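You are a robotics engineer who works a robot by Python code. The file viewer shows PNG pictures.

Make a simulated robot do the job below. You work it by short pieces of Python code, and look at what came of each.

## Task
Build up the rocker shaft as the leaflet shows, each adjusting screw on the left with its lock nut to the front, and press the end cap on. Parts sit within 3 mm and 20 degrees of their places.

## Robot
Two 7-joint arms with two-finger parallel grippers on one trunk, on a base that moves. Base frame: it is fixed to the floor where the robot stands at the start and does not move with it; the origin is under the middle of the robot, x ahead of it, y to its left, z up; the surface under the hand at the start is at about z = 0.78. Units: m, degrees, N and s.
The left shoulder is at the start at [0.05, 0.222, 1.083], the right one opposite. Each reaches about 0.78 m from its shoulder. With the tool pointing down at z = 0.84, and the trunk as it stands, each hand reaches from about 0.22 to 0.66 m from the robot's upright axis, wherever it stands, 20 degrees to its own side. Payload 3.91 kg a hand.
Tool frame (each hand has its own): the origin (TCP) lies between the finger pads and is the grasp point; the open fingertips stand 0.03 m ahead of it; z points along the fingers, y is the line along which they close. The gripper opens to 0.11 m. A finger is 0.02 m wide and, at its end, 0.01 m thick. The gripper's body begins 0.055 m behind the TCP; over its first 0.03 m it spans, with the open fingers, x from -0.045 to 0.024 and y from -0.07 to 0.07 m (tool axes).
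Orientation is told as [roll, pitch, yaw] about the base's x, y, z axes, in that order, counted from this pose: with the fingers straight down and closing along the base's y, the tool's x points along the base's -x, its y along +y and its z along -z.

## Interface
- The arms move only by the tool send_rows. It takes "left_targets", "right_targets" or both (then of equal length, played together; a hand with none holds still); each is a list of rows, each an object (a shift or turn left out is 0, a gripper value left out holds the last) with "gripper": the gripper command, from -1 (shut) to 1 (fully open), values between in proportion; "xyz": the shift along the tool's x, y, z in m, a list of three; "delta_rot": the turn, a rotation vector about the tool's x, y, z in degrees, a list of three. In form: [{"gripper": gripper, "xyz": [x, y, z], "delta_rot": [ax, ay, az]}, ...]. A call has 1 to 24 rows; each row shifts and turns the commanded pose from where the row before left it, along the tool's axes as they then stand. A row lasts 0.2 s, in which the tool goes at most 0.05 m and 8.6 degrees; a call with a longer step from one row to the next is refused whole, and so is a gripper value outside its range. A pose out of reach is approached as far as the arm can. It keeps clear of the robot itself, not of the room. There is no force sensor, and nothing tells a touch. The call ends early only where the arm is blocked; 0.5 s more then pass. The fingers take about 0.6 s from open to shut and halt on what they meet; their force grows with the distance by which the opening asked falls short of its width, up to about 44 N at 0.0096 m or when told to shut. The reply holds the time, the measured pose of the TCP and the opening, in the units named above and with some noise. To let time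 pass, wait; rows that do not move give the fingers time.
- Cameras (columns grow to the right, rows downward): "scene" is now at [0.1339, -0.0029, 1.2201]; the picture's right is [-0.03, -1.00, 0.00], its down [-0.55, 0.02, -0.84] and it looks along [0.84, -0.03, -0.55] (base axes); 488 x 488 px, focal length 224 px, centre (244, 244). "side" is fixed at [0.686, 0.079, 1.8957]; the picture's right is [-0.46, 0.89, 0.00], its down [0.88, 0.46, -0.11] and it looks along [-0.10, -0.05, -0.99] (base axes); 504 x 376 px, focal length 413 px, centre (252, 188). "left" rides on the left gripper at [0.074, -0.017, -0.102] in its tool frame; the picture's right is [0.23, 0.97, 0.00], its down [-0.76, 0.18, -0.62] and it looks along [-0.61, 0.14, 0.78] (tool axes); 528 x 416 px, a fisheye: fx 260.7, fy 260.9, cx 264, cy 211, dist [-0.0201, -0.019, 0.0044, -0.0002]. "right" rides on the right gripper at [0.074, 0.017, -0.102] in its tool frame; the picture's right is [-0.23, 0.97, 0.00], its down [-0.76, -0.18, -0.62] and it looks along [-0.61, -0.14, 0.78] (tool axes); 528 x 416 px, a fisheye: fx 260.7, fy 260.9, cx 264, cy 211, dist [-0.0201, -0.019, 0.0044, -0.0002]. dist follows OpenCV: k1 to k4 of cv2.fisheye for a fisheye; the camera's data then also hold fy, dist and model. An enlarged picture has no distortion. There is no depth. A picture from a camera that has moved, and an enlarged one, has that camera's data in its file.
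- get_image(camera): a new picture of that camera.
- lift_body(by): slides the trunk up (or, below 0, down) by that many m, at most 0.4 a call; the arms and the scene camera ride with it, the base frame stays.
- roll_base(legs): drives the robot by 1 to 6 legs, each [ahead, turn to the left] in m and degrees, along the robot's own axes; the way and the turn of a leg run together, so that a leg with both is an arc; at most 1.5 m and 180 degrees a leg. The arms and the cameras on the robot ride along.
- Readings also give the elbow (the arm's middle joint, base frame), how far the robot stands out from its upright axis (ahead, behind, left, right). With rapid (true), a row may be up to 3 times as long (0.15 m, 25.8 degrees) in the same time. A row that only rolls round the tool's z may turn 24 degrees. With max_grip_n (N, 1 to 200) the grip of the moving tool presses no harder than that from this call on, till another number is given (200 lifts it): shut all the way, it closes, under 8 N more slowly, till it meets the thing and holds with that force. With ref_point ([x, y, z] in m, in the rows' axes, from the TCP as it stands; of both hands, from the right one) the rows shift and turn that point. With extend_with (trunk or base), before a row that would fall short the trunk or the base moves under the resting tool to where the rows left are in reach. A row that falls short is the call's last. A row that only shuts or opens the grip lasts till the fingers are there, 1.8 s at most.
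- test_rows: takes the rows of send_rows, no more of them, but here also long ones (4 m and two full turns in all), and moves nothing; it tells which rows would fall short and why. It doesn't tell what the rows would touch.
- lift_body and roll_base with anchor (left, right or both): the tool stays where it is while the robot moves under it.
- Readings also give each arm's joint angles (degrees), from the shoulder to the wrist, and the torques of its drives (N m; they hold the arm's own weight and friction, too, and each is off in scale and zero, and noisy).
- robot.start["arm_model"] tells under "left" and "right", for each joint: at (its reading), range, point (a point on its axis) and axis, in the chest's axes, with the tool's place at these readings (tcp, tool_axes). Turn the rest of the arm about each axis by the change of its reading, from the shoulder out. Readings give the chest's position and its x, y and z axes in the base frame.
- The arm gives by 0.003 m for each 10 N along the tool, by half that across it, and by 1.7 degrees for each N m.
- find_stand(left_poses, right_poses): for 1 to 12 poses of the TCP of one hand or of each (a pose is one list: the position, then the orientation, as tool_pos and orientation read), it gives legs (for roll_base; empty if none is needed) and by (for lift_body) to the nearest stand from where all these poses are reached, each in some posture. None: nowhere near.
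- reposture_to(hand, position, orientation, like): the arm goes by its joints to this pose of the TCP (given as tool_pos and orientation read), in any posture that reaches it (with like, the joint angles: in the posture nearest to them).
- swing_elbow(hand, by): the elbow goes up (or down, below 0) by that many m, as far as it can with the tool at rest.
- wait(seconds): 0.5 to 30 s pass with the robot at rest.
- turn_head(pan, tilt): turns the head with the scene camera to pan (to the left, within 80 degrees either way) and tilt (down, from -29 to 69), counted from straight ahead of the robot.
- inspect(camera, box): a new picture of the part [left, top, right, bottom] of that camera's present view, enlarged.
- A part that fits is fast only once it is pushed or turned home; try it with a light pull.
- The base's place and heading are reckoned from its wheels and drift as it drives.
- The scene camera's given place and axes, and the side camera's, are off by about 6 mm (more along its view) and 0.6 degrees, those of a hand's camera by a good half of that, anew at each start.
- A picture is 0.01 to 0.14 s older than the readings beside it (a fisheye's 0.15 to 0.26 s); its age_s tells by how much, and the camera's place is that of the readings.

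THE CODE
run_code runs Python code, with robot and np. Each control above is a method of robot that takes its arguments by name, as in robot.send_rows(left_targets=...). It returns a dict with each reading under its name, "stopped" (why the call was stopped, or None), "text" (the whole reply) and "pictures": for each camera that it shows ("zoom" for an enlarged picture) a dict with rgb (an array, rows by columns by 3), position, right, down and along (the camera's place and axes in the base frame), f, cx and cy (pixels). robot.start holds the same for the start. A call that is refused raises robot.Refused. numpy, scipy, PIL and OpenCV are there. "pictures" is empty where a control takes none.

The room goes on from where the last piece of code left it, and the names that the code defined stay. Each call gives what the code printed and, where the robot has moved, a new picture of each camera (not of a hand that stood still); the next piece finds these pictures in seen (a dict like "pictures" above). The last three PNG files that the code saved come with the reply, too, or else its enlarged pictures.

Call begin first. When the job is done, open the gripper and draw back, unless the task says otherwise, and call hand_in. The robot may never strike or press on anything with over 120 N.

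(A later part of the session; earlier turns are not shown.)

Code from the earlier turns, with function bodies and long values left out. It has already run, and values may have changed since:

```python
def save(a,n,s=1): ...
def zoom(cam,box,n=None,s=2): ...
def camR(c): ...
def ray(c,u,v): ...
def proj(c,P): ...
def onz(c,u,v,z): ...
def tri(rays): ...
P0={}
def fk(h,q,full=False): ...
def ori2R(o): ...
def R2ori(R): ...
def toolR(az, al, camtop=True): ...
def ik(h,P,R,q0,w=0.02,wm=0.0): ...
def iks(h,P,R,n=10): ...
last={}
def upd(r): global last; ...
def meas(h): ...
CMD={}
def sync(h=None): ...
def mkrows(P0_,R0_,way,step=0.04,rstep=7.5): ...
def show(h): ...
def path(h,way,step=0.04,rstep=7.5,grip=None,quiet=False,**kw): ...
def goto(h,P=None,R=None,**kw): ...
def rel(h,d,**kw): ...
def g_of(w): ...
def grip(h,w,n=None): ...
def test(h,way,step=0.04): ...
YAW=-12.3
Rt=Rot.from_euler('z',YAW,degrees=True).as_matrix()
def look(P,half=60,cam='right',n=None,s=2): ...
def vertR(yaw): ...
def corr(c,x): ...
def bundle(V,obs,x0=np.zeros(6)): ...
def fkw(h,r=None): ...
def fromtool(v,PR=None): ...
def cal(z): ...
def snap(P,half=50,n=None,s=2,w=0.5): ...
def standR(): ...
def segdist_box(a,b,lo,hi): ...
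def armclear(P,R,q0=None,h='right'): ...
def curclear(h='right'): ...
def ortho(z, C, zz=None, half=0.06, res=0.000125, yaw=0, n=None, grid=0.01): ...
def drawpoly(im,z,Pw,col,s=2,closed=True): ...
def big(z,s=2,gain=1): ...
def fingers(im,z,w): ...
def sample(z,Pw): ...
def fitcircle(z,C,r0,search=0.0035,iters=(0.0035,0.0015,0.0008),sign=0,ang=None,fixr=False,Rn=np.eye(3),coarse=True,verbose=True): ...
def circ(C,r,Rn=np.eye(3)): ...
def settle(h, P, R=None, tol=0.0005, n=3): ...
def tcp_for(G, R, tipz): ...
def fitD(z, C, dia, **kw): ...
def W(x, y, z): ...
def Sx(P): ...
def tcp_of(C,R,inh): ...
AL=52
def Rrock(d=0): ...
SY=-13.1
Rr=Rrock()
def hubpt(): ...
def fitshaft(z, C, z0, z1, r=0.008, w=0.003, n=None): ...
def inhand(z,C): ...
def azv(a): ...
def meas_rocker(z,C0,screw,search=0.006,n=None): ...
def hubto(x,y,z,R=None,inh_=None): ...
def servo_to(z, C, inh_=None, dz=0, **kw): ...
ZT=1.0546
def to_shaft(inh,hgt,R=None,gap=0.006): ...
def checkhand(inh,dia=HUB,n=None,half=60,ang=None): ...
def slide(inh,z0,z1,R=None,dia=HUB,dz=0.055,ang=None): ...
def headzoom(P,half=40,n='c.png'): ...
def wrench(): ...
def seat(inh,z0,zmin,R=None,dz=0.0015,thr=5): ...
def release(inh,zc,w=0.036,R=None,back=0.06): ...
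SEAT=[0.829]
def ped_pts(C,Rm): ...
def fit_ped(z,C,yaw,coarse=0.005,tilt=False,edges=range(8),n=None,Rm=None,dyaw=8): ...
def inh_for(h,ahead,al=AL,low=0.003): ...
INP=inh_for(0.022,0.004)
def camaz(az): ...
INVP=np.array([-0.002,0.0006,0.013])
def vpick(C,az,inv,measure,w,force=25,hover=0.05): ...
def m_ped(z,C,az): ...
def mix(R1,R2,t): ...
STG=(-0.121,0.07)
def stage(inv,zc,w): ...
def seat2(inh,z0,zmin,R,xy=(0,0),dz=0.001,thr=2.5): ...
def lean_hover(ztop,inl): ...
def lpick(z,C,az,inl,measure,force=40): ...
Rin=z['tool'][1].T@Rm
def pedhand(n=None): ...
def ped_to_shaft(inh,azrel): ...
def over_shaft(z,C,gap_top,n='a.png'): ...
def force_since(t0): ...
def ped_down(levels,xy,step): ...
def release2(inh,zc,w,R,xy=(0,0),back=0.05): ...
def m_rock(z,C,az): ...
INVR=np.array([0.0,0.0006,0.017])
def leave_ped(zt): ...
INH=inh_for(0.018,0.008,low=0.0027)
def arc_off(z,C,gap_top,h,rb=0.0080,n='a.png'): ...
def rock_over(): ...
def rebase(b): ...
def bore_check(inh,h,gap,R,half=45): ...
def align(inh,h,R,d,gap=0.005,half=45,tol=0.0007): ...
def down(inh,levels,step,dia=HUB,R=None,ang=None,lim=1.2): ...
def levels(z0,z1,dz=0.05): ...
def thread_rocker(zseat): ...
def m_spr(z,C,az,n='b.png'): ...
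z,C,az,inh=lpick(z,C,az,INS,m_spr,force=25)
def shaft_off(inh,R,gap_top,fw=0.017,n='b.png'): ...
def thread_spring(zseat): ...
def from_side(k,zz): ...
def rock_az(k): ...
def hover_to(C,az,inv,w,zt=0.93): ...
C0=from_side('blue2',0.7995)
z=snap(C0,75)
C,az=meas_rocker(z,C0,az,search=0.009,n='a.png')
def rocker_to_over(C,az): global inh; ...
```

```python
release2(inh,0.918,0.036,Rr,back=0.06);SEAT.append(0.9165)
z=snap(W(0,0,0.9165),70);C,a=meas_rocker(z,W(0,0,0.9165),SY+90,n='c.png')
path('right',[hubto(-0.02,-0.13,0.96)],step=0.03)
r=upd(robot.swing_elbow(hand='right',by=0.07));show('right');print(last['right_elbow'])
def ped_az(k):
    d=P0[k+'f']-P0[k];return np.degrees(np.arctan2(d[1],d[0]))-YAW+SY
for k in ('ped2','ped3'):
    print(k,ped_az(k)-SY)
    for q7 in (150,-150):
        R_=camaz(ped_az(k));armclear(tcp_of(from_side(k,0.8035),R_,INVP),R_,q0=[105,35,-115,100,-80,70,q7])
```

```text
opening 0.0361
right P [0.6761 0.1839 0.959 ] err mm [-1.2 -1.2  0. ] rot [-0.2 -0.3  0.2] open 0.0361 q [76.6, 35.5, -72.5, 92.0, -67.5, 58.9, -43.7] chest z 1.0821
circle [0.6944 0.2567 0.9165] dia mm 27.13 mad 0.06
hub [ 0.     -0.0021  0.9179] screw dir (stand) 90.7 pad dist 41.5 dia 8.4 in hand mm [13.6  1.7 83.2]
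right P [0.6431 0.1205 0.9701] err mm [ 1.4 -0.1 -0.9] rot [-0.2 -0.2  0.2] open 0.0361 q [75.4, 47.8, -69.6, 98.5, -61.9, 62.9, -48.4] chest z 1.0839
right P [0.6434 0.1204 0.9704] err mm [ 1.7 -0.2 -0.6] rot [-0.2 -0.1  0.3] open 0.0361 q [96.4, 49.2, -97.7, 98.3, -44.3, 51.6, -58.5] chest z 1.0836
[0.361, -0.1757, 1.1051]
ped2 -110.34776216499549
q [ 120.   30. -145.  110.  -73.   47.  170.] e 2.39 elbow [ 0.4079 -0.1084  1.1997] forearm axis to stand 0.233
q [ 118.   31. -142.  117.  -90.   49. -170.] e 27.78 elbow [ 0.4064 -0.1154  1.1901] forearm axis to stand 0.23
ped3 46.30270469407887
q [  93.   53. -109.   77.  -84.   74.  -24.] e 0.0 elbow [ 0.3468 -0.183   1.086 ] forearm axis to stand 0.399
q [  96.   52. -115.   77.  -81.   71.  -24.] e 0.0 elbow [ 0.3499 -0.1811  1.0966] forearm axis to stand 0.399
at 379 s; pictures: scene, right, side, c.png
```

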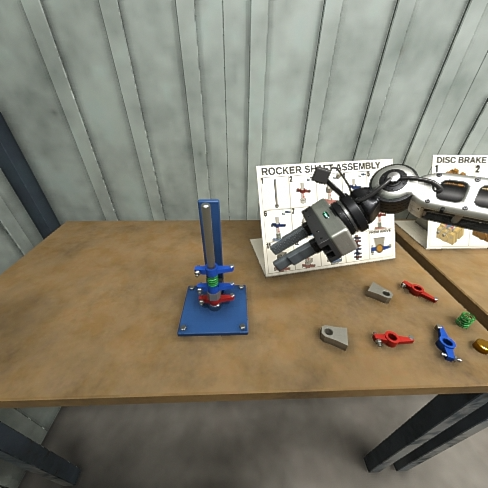

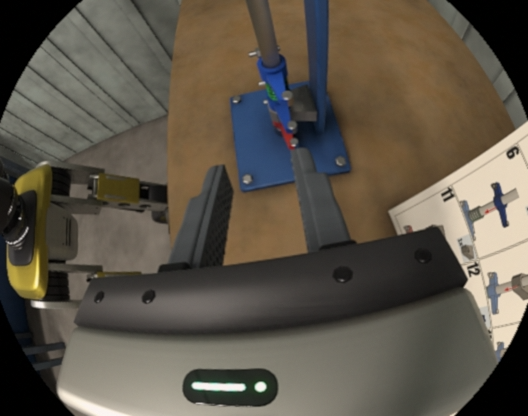

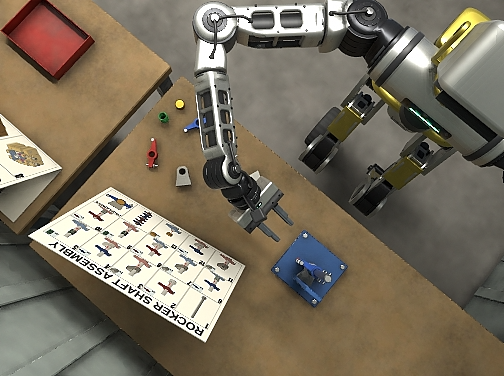

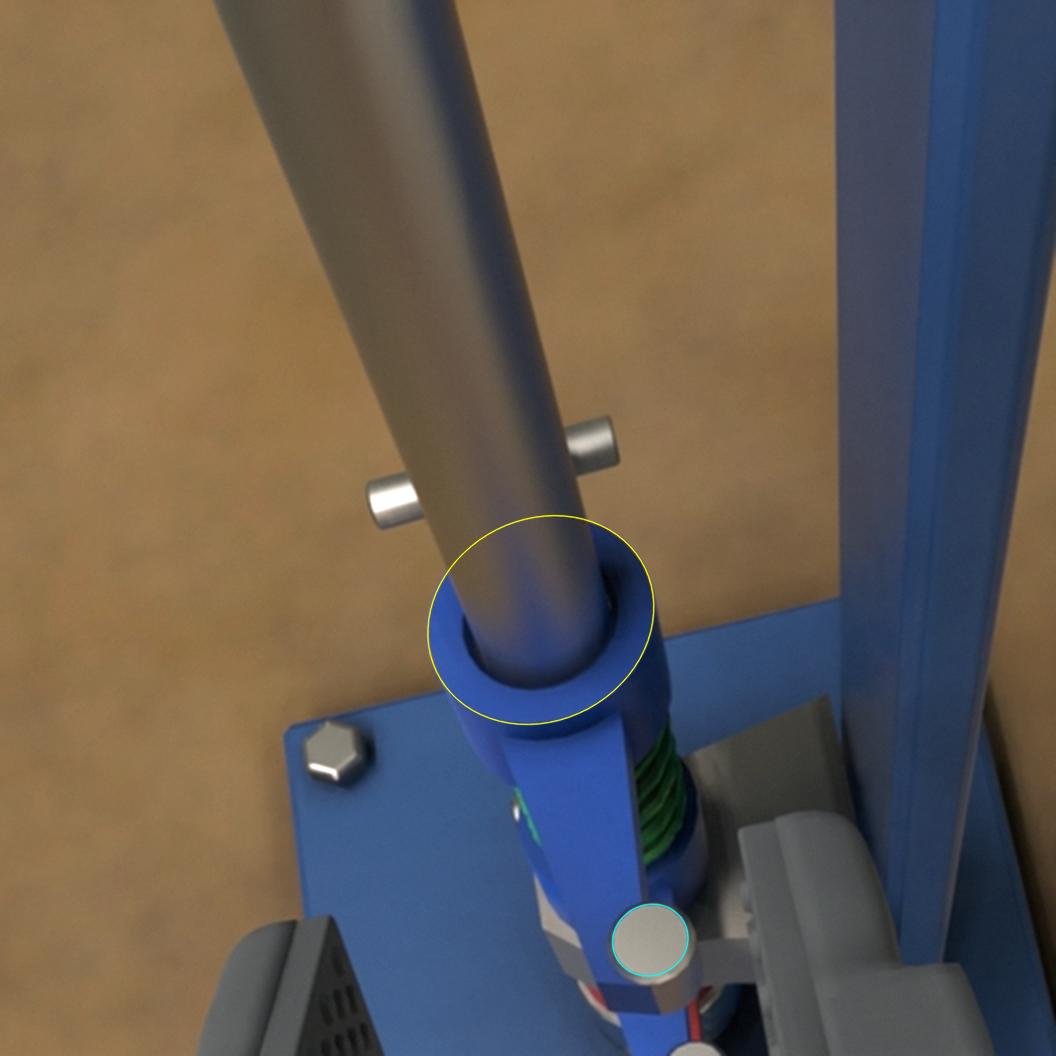

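```python
C0=from_side('ped3',0.8035);az=ped_az('ped3')
hover_to(C0,az,INVP,0.06,zt=0.96)
z=snap(C0+0.01*azv(az),75);C,az,Rm=fit_ped(z,C0,az,coarse=0.008,n='a.png')
def lpick_ped(z,C,az,inl):
    P,R=z['tool'];d=C-(P+R@inl)
    if np.linalg.norm(d[:2])>0.007 or abs(d[2]+0.03)>0.007 or abs(az-SY-90)>4: raise RuntimeError('part not where expected')
    servo_to(z,C,inl,dz=0.006,step=0.012,quiet=True)
    z=snap(C,75);C,az=m_ped(z,C,az);P,R=z['tool'];d=C-(P+R@inl)
    if np.linalg.norm(d[:2])>0.004 or abs(d[2]+0.006)>0.004: raise RuntimeError('part not where expected')
    servo_to(z,C,inl,step=0.004,quiet=True)
    grip('right',0.0,7)
    z=snap(C,75);C,az=m_ped(z,C,az)
    upd(robot.send_rows(right_targets=[{'gripper':-1}]*4,max_grip_n=40));print(last['right_opening'])
    z=snap(C,75);C,az=m_ped(z,C,az);inh=inhand(z,C)
    rel('right',[0,0,0.04],step=0.015,quiet=True)
    P,R=meas('right');z=snap(P+R@inh,75);C,az=m_ped(z,P+R@inh,az)
    print('slip mm',np.round((inhand(z,C)-inh)*1000,1))
    return z,C,az,inhand(z,C)
def ped_to_hand(C,az):
    global inh,Rin
    inv,az,zc=vpick(C,az,INVP,m_ped,0.052)
    stage(inv,zc,0.05)
    lean_hover(0.8035,INP)
    z=snap(W(STG[0],STG[1]+0.01,0.804),75);C,az,Rm=fit_ped(z,W(*STG,0.8035),SY+90)
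    z,C,az,inh=lpick_ped(z,C,az,INP)
    C2,az2,Rm=fit_ped(z,C,az,coarse=0,tilt=True,n='a.png');Rin=z['tool'][1].T@Rm
    return az-SY-90
azrel=ped_to_hand(C,az)
```

```text
every row is in reach
right P [ 0.6259 -0.1571  0.8885] err mm [2.7 0.5 2. ] rot [-0.2  0.1 -0.2] open 0.06 q [111.6, 50.4, -125.5, 78.3, -72.5, 75.4, -25.2] chest z 1.0826
ped [ 0.031  -0.4213  0.8044] roll,pitch,yaw (stand) [ 0.   0.  45.9] mad px 0.20 in hand mm [ 1.9  3.8 84. ]
right P [ 0.6311 -0.1565  0.8704] err mm [0.3 1.5 3. ] rot [-0.3 -0.1 -0.3] open 0.052 q [108.5, 48.8, -125.2, 76.1, -72.7, 73.1, -25.2] chest z 1.0826
ped [ 0.029  -0.4215  0.8052] roll,pitch,yaw (stand) [ 0.   0.  45.8] mad px 0.21 in hand mm [-4.6  0.3 65. ]
ped [ 0.0301 -0.4209  0.8042] roll,pitch,yaw (stand) [ 0.   0.  45.7] mad px 0.20 in hand mm [-1.2 -0.6 34.5]
right P [ 0.6294 -0.1581  0.8161] err mm [ 0.8 -0.1  0.1] rot [-0.2 -0.  -0.2] open 0.052 q [100.9, 48.7, -123.5, 74.8, -75.8, 68.0, -25.0] chest z 1.0808
opening 0.031
ped [ 0.0299 -0.4223  0.8042] roll,pitch,yaw (stand) [ 0.  0. 46.] mad px 0.25 in hand mm [-2.1  1.1 11.9]
ped [ 0.03   -0.4224  0.8326] roll,pitch,yaw (stand) [ 0.   0.  45.8] mad px 0.26 in hand mm [-2.2  1.1 12.1]
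slip mm [-0.1 -0.   0.1] picked at z 0.8040280472954738
right P [0.5933 0.3567 0.8192] err mm [ 1.1  1.  -2.9] rot [-0.3 -0.  -0.2] open 0.031 q [94.7, -12.9, -109.4, 78.7, -81.1, 71.2, -1.0] chest z 1.0836
seat [(0.806, 1.8), (0.805, 1.9), (0.804, 5.2)]
opening 0.0497
right P [0.5883 0.3339 0.8388] err mm [ 0.5 -0.5 -2. ] rot [ 0.2 -0.1 -0.1] open 0.0497 q [80.0, 22.0, -103.5, 106.6, -98.0, 24.4, -7.7] chest z 1.082
ped [-0.1205  0.0663  0.8026] roll,pitch,yaw (stand) [ 0.   0.  90.4] mad px 0.24 in hand mm [-18.5   0.4  35.1]
ped [-0.1201  0.0662  0.8025] roll,pitch,yaw (stand) [ 0.   0.  90.3] mad px 0.22 in hand mm [ 1.1  1.7 23.1]
opening 0.0203
ped [-0.1187  0.0626  0.8032] roll,pitch,yaw (stand) [ 0.   0.  87.1] mad px 1.08 in hand mm [ 6.2  2.6 18.3]
0.0
ped [-0.1166  0.0621  0.8033] roll,pitch,yaw (stand) [ 0.   0.  91.1] mad px 1.02 in hand mm [ 5.9  4.6 17.7]
ped [-0.1204  0.0652  0.843 ] roll,pitch,yaw (stand) [ 0.   0.  88.4] mad px 0.95 in hand mm [ 7.1 -0.5 18.9]
slip mm [ 1.2 -5.1  1.2]
ped [-0.1207  0.0657  0.8409] roll,pitch,yaw (stand) [ 2.4 -2.9 88. ] mad px 0.68 in hand mm [ 5.8 -0.8 20.5]
at 411 s; pictures: scene, right, side, b.png, a.png
```

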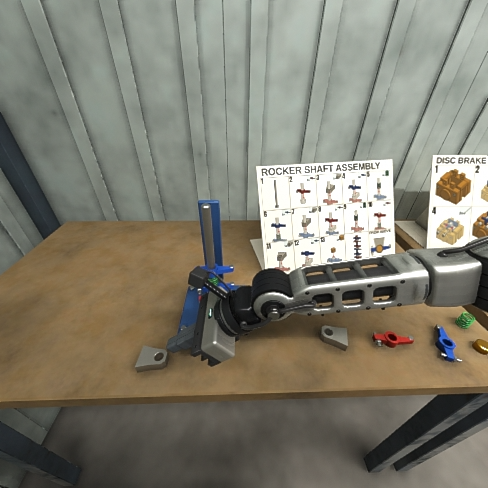

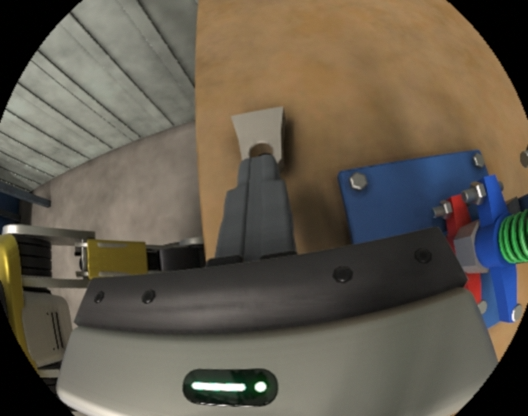

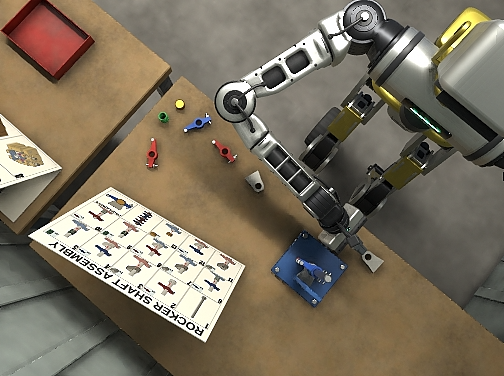

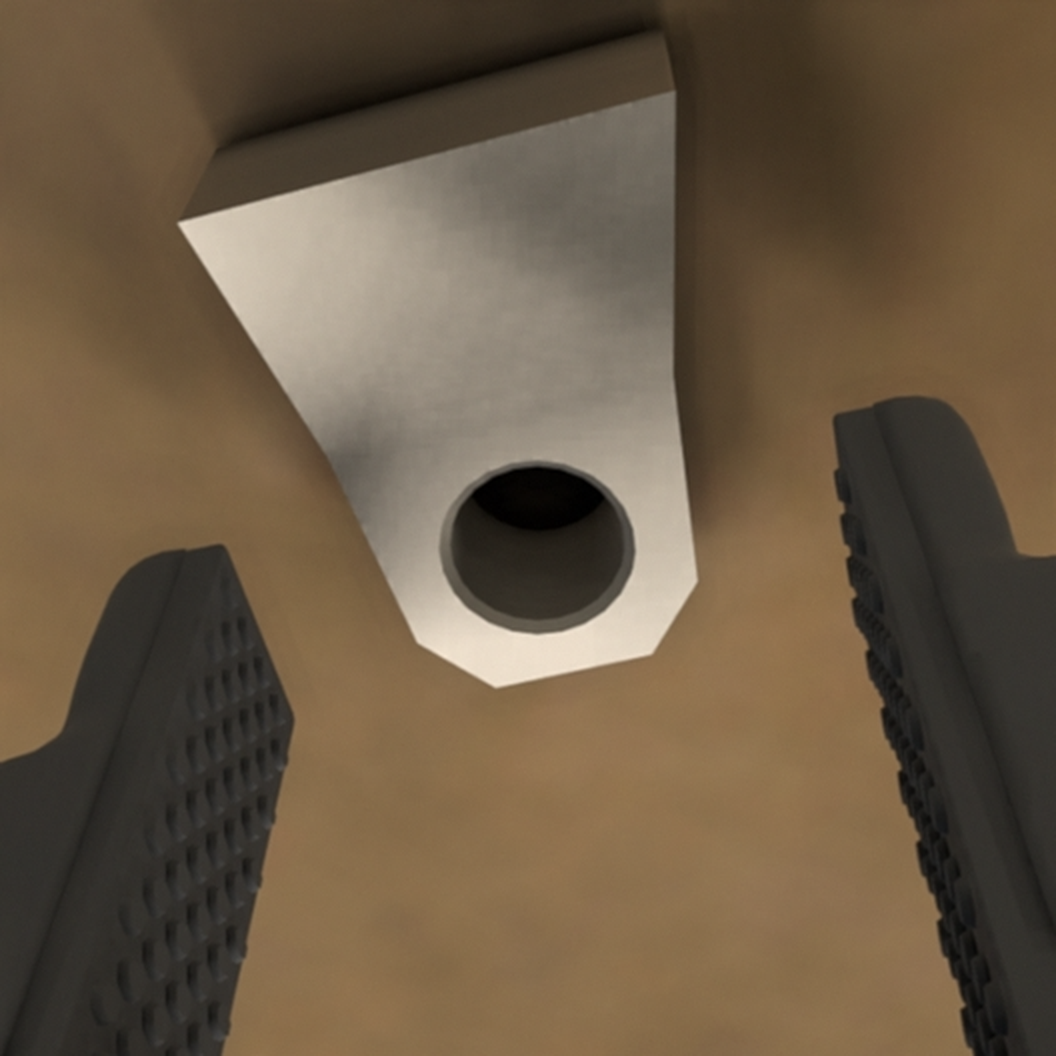

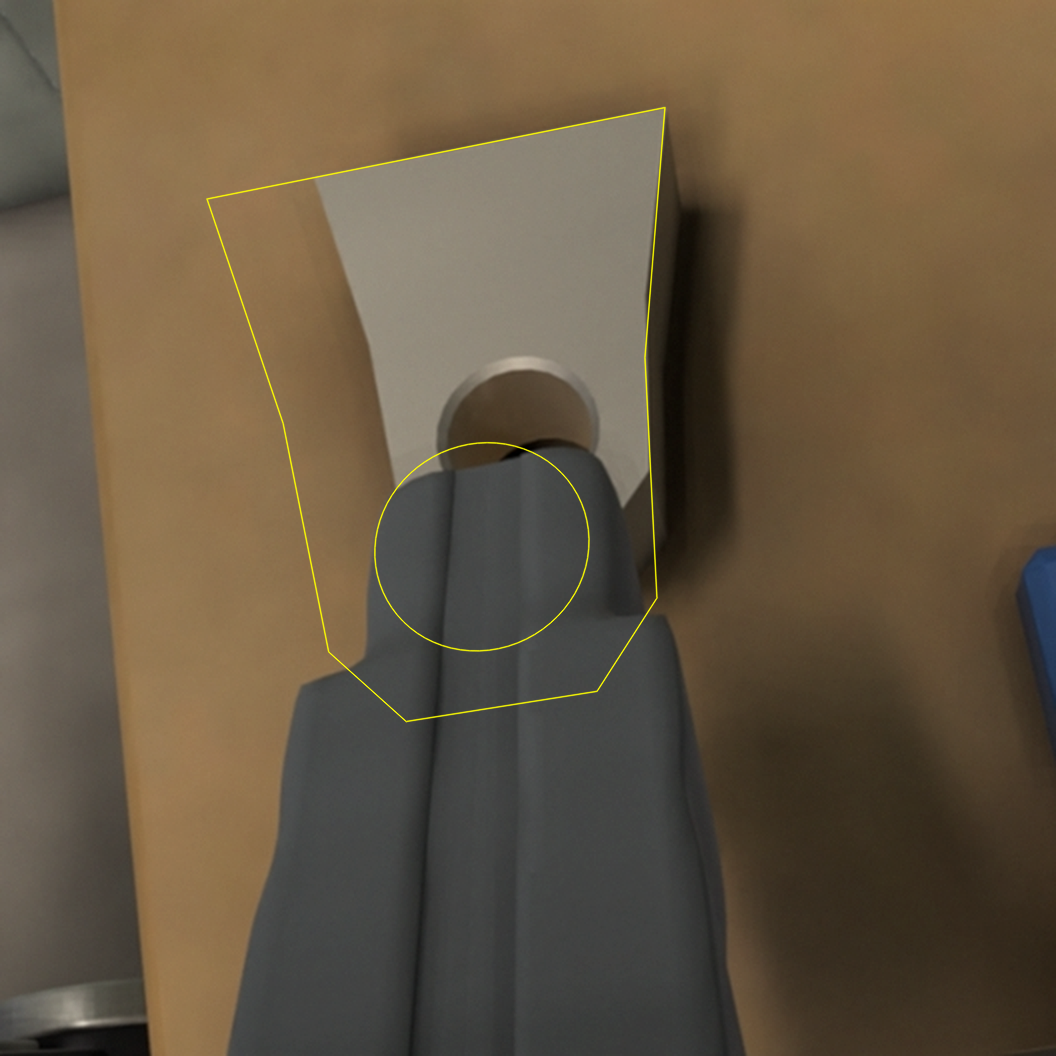

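```python
grip('right',0.05)
rel('right',[0,0,0],quiet=True)
z=snap(W(-0.12,0.10,0.8035),75)
C0=W(-0.121,0.09,0.8035)
C,az,Rm=fit_ped(z,C0,SY+90,coarse=0.012,n='b.png')
```

```text
opening 0.0501
ped [-0.121   0.0944  0.8036] roll,pitch,yaw (stand) [ 0.   0.  86.8] mad px 0.25 in hand mm [-6.1 -1.  66. ]
at 413 s; pictures: scene, right, side, b.png
```

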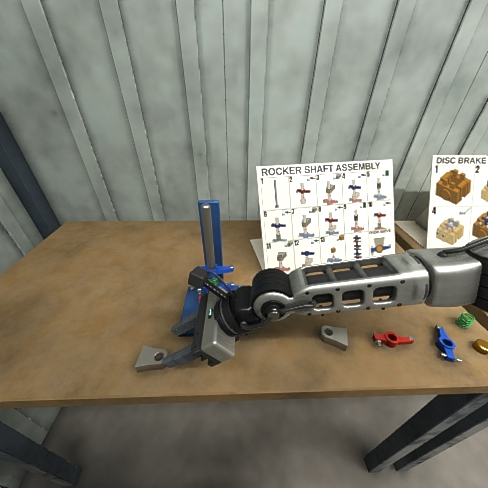

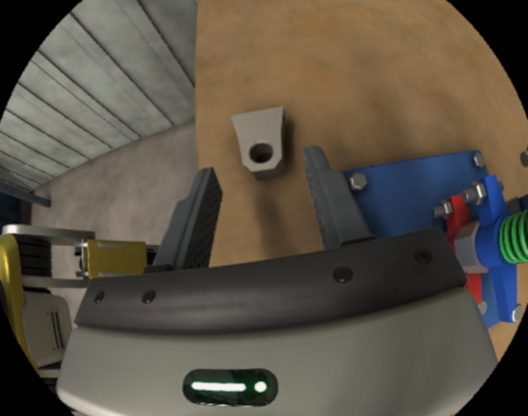

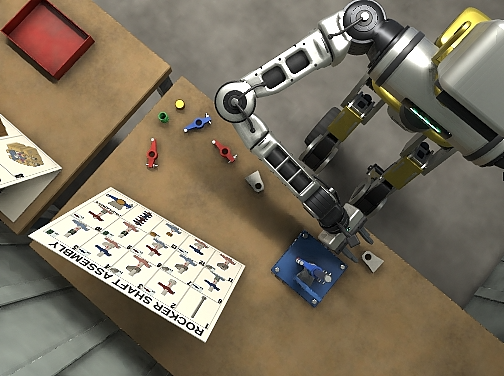

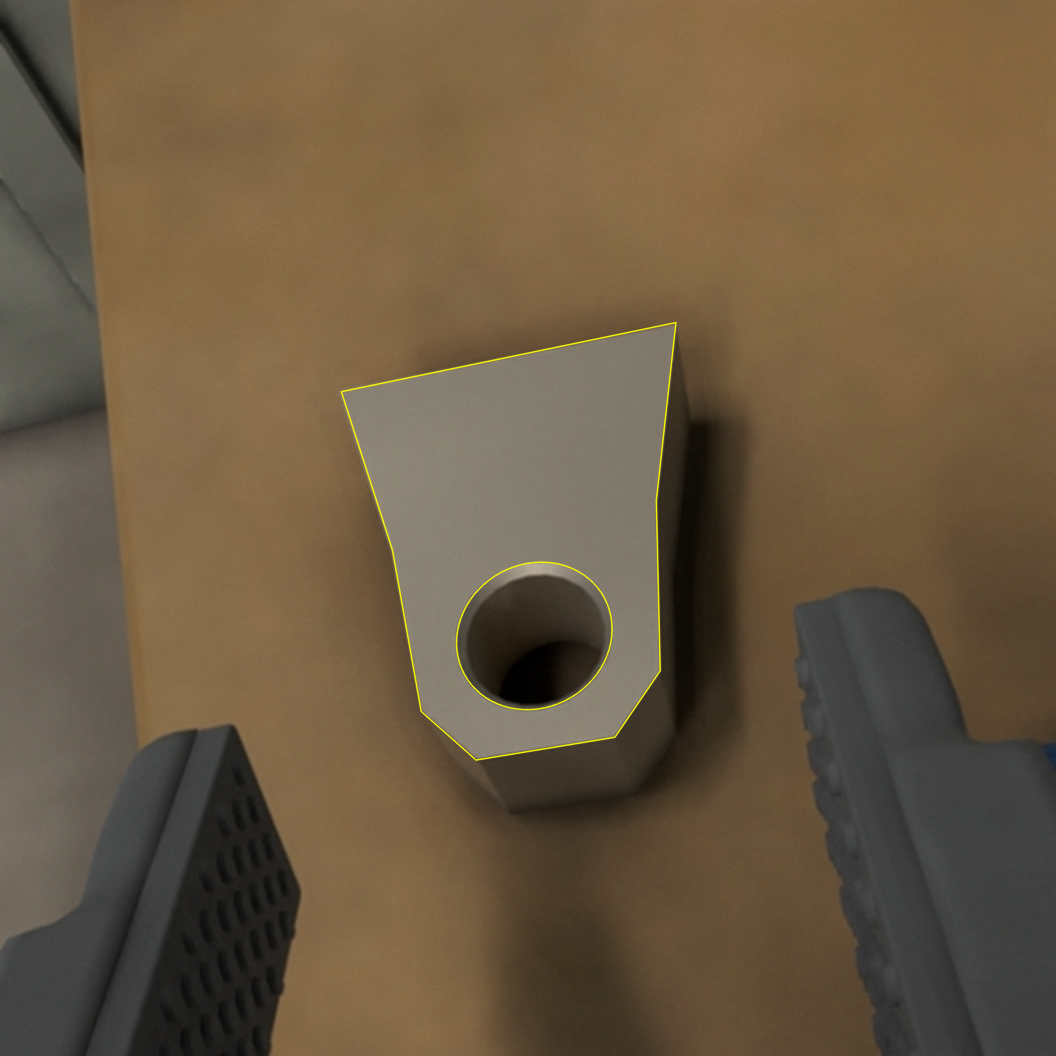

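```python
def lpick_ped(z,C,az,inl,force=40):
    Rq=toolR(az,AL);P,R=z['tool']
    goto('right',CMD['right'][0]+(C-(P+Rq@inl))+[0,0,0.03],Rq,step=0.015,quiet=True)
    z=snap(C+0.01*azv(az),75);C,az=m_ped(z,C,az)
    servo_to(z,C,inl,dz=0.006,step=0.012,quiet=True)
    z=snap(C+0.01*azv(az),75);C,az=m_ped(z,C,az);P,R=z['tool'];d=C-(P+R@inl)
    if np.linalg.norm(d[:2])>0.004 or abs(d[2]+0.006)>0.004: raise RuntimeError('part not where expected')
    servo_to(z,C,inl,step=0.004,quiet=True)
    z=snap(C+0.01*azv(az),75);C,az=m_ped(z,C,az)
    grip('right',0.0,force)
    z=snap(C+0.01*azv(az),75);C,az,_=fit_ped(z,C+0.003*azv(az),az,coarse=0.007,n='a.png');inh=inhand(z,C)
    if last['right_opening']<0.0275: raise RuntimeError('slid out')
    rel('right',[0,0,0.04],step=0.015,quiet=True)
    P,R=meas('right');z=snap(P+R@inh,75);C,az=m_ped(z,P+R@inh,az)
    print('slip mm',np.round((inhand(z,C)-inh)*1000,1))
    return z,C,az,inhand(z,C)
INP2=inh_for(0.022,0.006);print(INP2)
z,C,az,inh=lpick_ped(z,C,az,INP2)
C2,az2,Rm=fit_ped(z,C,az,coarse=0,tilt=True,n='a.png');Rin=z['tool'][1].T@Rm
Rt_=z['tool'][1];azrel=az-np.degrees(np.arctan2(Rt_[1,2],Rt_[0,2]));print('azrel',azrel)
```

```text
[0.0051 0.0006 0.0184]
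ped [-0.1206  0.0917  0.803 ] roll,pitch,yaw (stand) [ 0.   0.  86.7] mad px 0.22 in hand mm [-19.1  -1.2  38.2]
ped [-0.122   0.0941  0.8017] roll,pitch,yaw (stand) [ 0.   0.  86.7] mad px 0.19 in hand mm [-1.3  2.9 23. ]
ped [-0.1219  0.0928  0.8036] roll,pitch,yaw (stand) [ 0.   0.  86.5] mad px 0.21 in hand mm [ 4.5 -0.7 17.8]
opening 0.0276
ped [-0.1198  0.1047  0.8027] roll,pitch,yaw (stand) [ 0.   0.  88.5] mad px 0.28 in hand mm [11.1  0.7 27.9]
ped [-0.1212  0.1039  0.8444] roll,pitch,yaw (stand) [ 0.   0.  88.8] mad px 0.46 in hand mm [13.5  1.2 26.1]
slip mm [ 2.4  0.5 -1.9]
ped [-0.1214  0.1044  0.8431] roll,pitch,yaw (stand) [ 0.7 -1.6 88.4] mad px 0.23 in hand mm [12.7  0.9 27.4]
azrel 1.8077666247056072
at 420 s; pictures: scene, right, side, a.png
```

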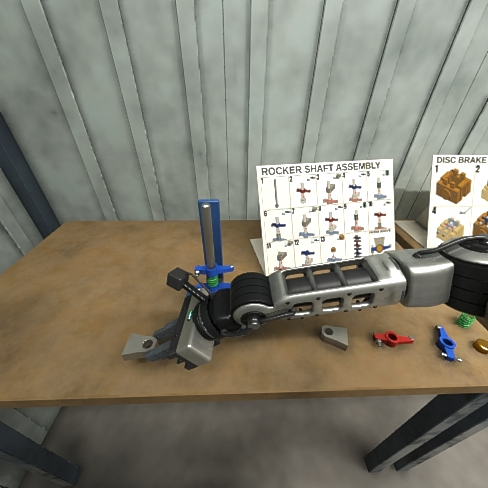

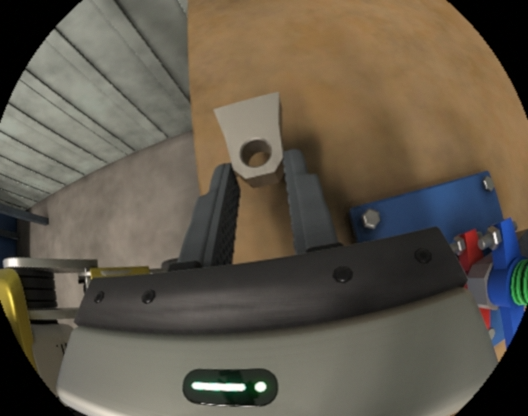

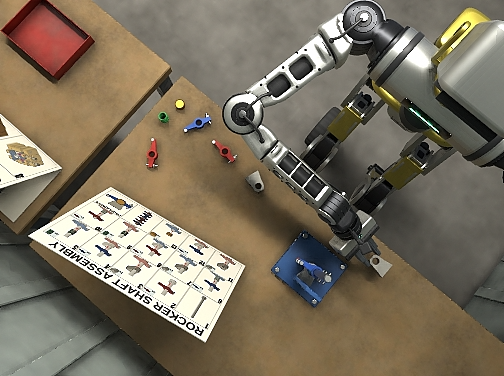

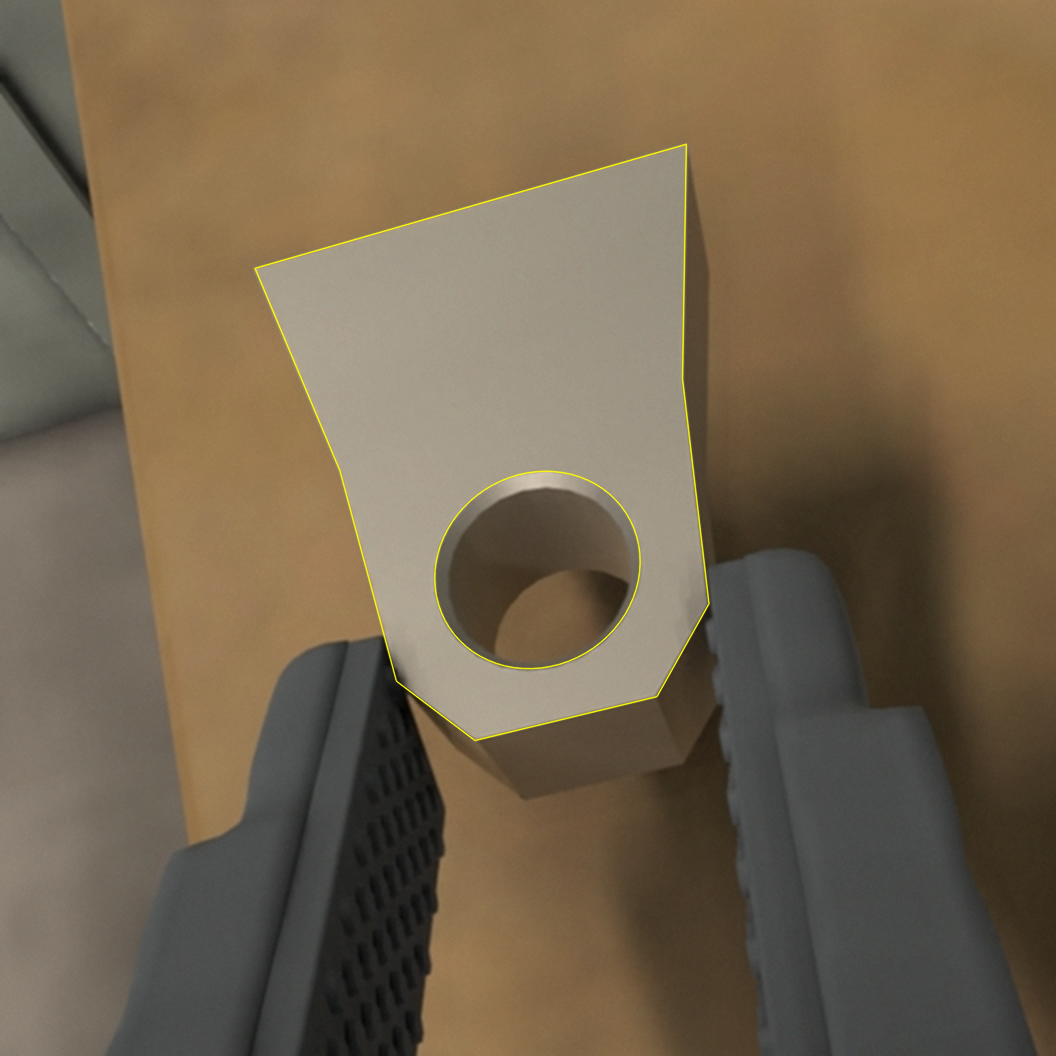

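```python
inh=inhand(z,C2)
upd(robot.wait(seconds=5));pedhand()
rel('right',[0,0,0.02],step=0.02,quiet=True);rel('right',[0,0,-0.02],step=0.02,quiet=True)
rel('right',[0,0.02,0],step=0.02,quiet=True);rel('right',[0,-0.02,0],step=0.02,quiet=True)
upd(robot.wait(seconds=3));pedhand('a.png');
headzoom(W(-0.12,0.1,0.84),35);
```

```text
ped [-0.1214  0.1045  0.8429] roll,pitch,yaw (stand) [ 0.7 -1.5 88.4] mad px 0.22 in hand mm [12.7  0.9 27.4]
   shift mm [0. 0. 0.] turn [-0.  0. -0.] open 0.0276 torques [12.64, -1.3, 9.51, 1.58, 0.08, -0.92, -0.13]
ped [-0.1223  0.1056  0.8408] roll,pitch,yaw (stand) [ 0.7 -1.4 88.4] mad px 0.22 in hand mm [12.7  0.9 27.4]
   shift mm [0. 0. 0.] turn [-0.1  0.1 -0.1] open 0.0276 torques [12.42, -1.59, 9.37, 1.33, 0.01, -0.91, -0.04]
at 432 s; pictures: scene, side, a.png, c.png
```

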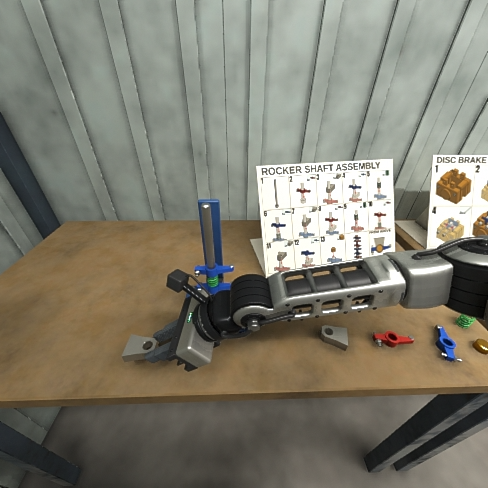

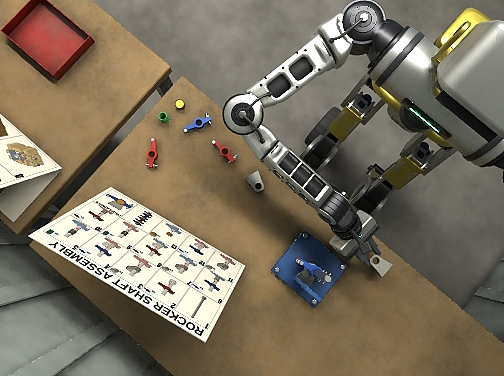

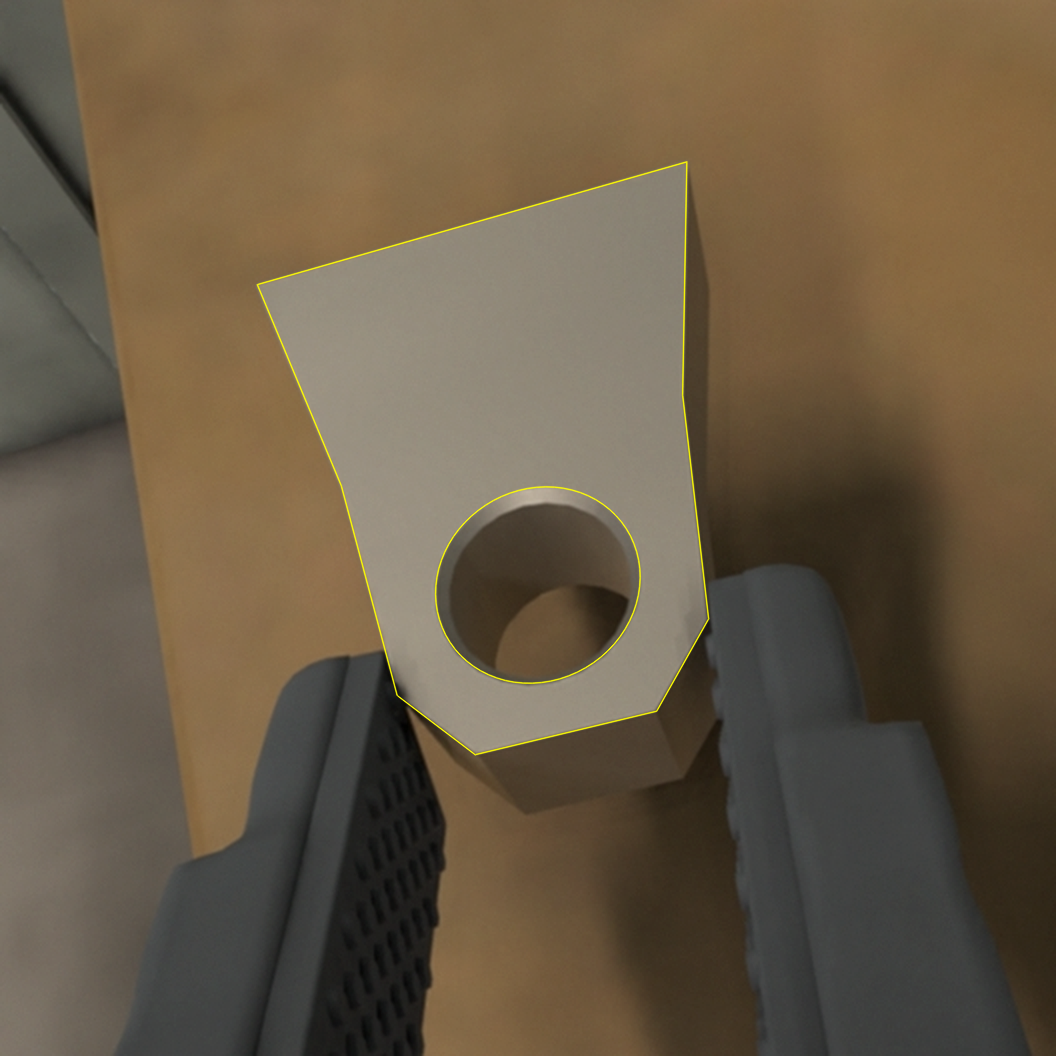

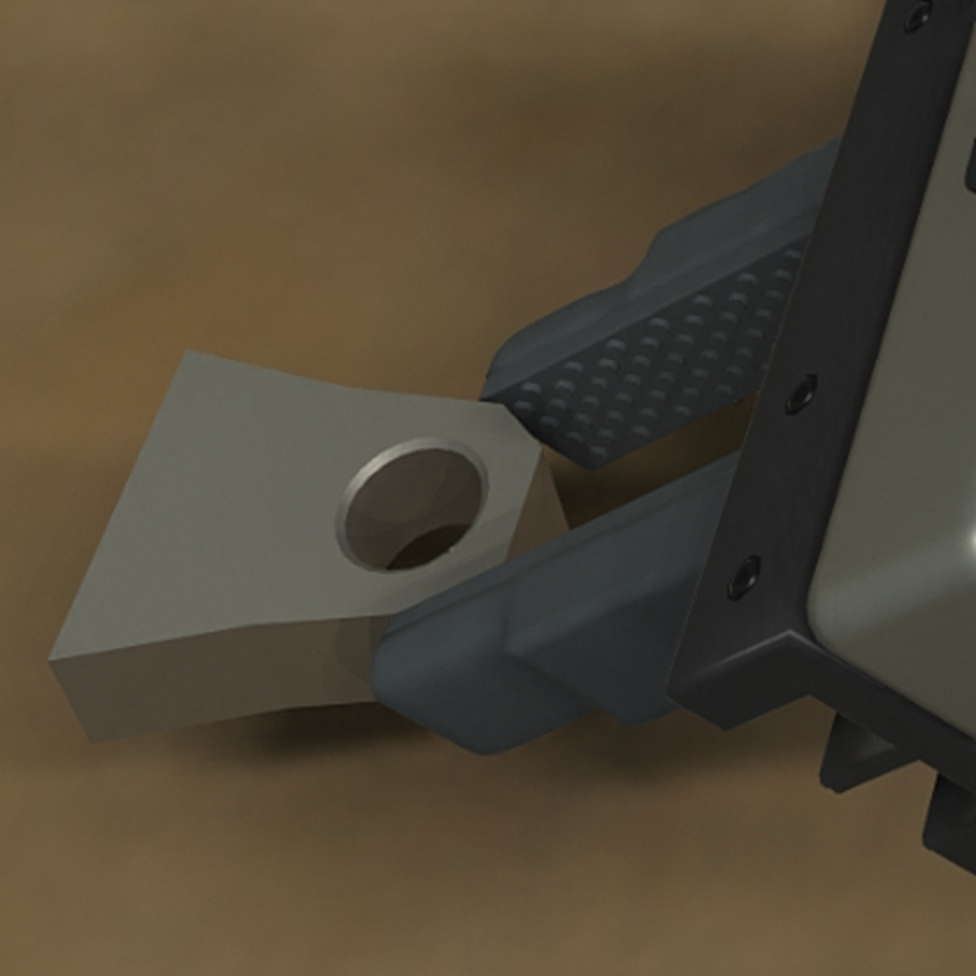

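```python
Rp=toolR(SY-1.7,AL-2.0)
way=[hubto(-0.125,0.05,0.92,Rr,inh),hubto(-0.125,0.0,1.11,Rr,inh),hubto(-0.02,0,1.11,Rr,inh),hubto(0,0,1.11,toolR(SY+45,AL-1),inh),hubto(0,0,1.105,Rp,inh)]
path('right',way,step=0.025,rstep=5)
path('right',[hubto(0,0,ZT+0.022+0.006,Rp,inh)],step=0.01)
z,C,az,Rm,d,t=pedhand()
o1,o2=shaft_off(inh,Rp,0.028)
P,R=meas('right');z=snap(P+R@inh-[0,0,0.01],35);P,R=z['tool'];d=arc_off(z,P+R@inh,0.028,0.022)
```

```text
right P [0.6664 0.2647 1.1102] err mm [-0.4 -1.4 -2.7] rot [ 0.1 -0.3  0.1] open 0.0276 q [135.0, 2.1, -103.9, 98.5, -97.4, 77.6, 98.7] chest z 1.0827
right P [0.6666 0.2657 1.0874] err mm [-0.2 -0.4 -3.1] rot [ 0.1 -0.2  0.1] open 0.0276 q [133.3, 1.7, -105.5, 100.7, -99.9, 76.6, 102.0] chest z 1.0827
ped [ 0.     -0.0001  1.0791] roll,pitch,yaw (stand) [1.  0.3 0.1] mad px 0.16 in hand mm [12.4  0.9 27.8]
   shift mm [-0.3 -0.   0.4] turn [0.2 0.1 0.1] open 0.0276 torques [11.66, 3.03, 5.67, -3.47, -1.01, 0.27, -0.13]
circle [0.6946 0.2587 1.0533] dia mm 12.16 mad 0.02
shaft - bore mm (stand) by size [-1.   1.1  2.1] at set height [-0.5  1.3  0. ] meas-cmd [ 0.1 -0.5 -1.4]
shaft - bore mm [0.2 1.7]
at 444 s; pictures: scene, right, side, b.png, a.png
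```

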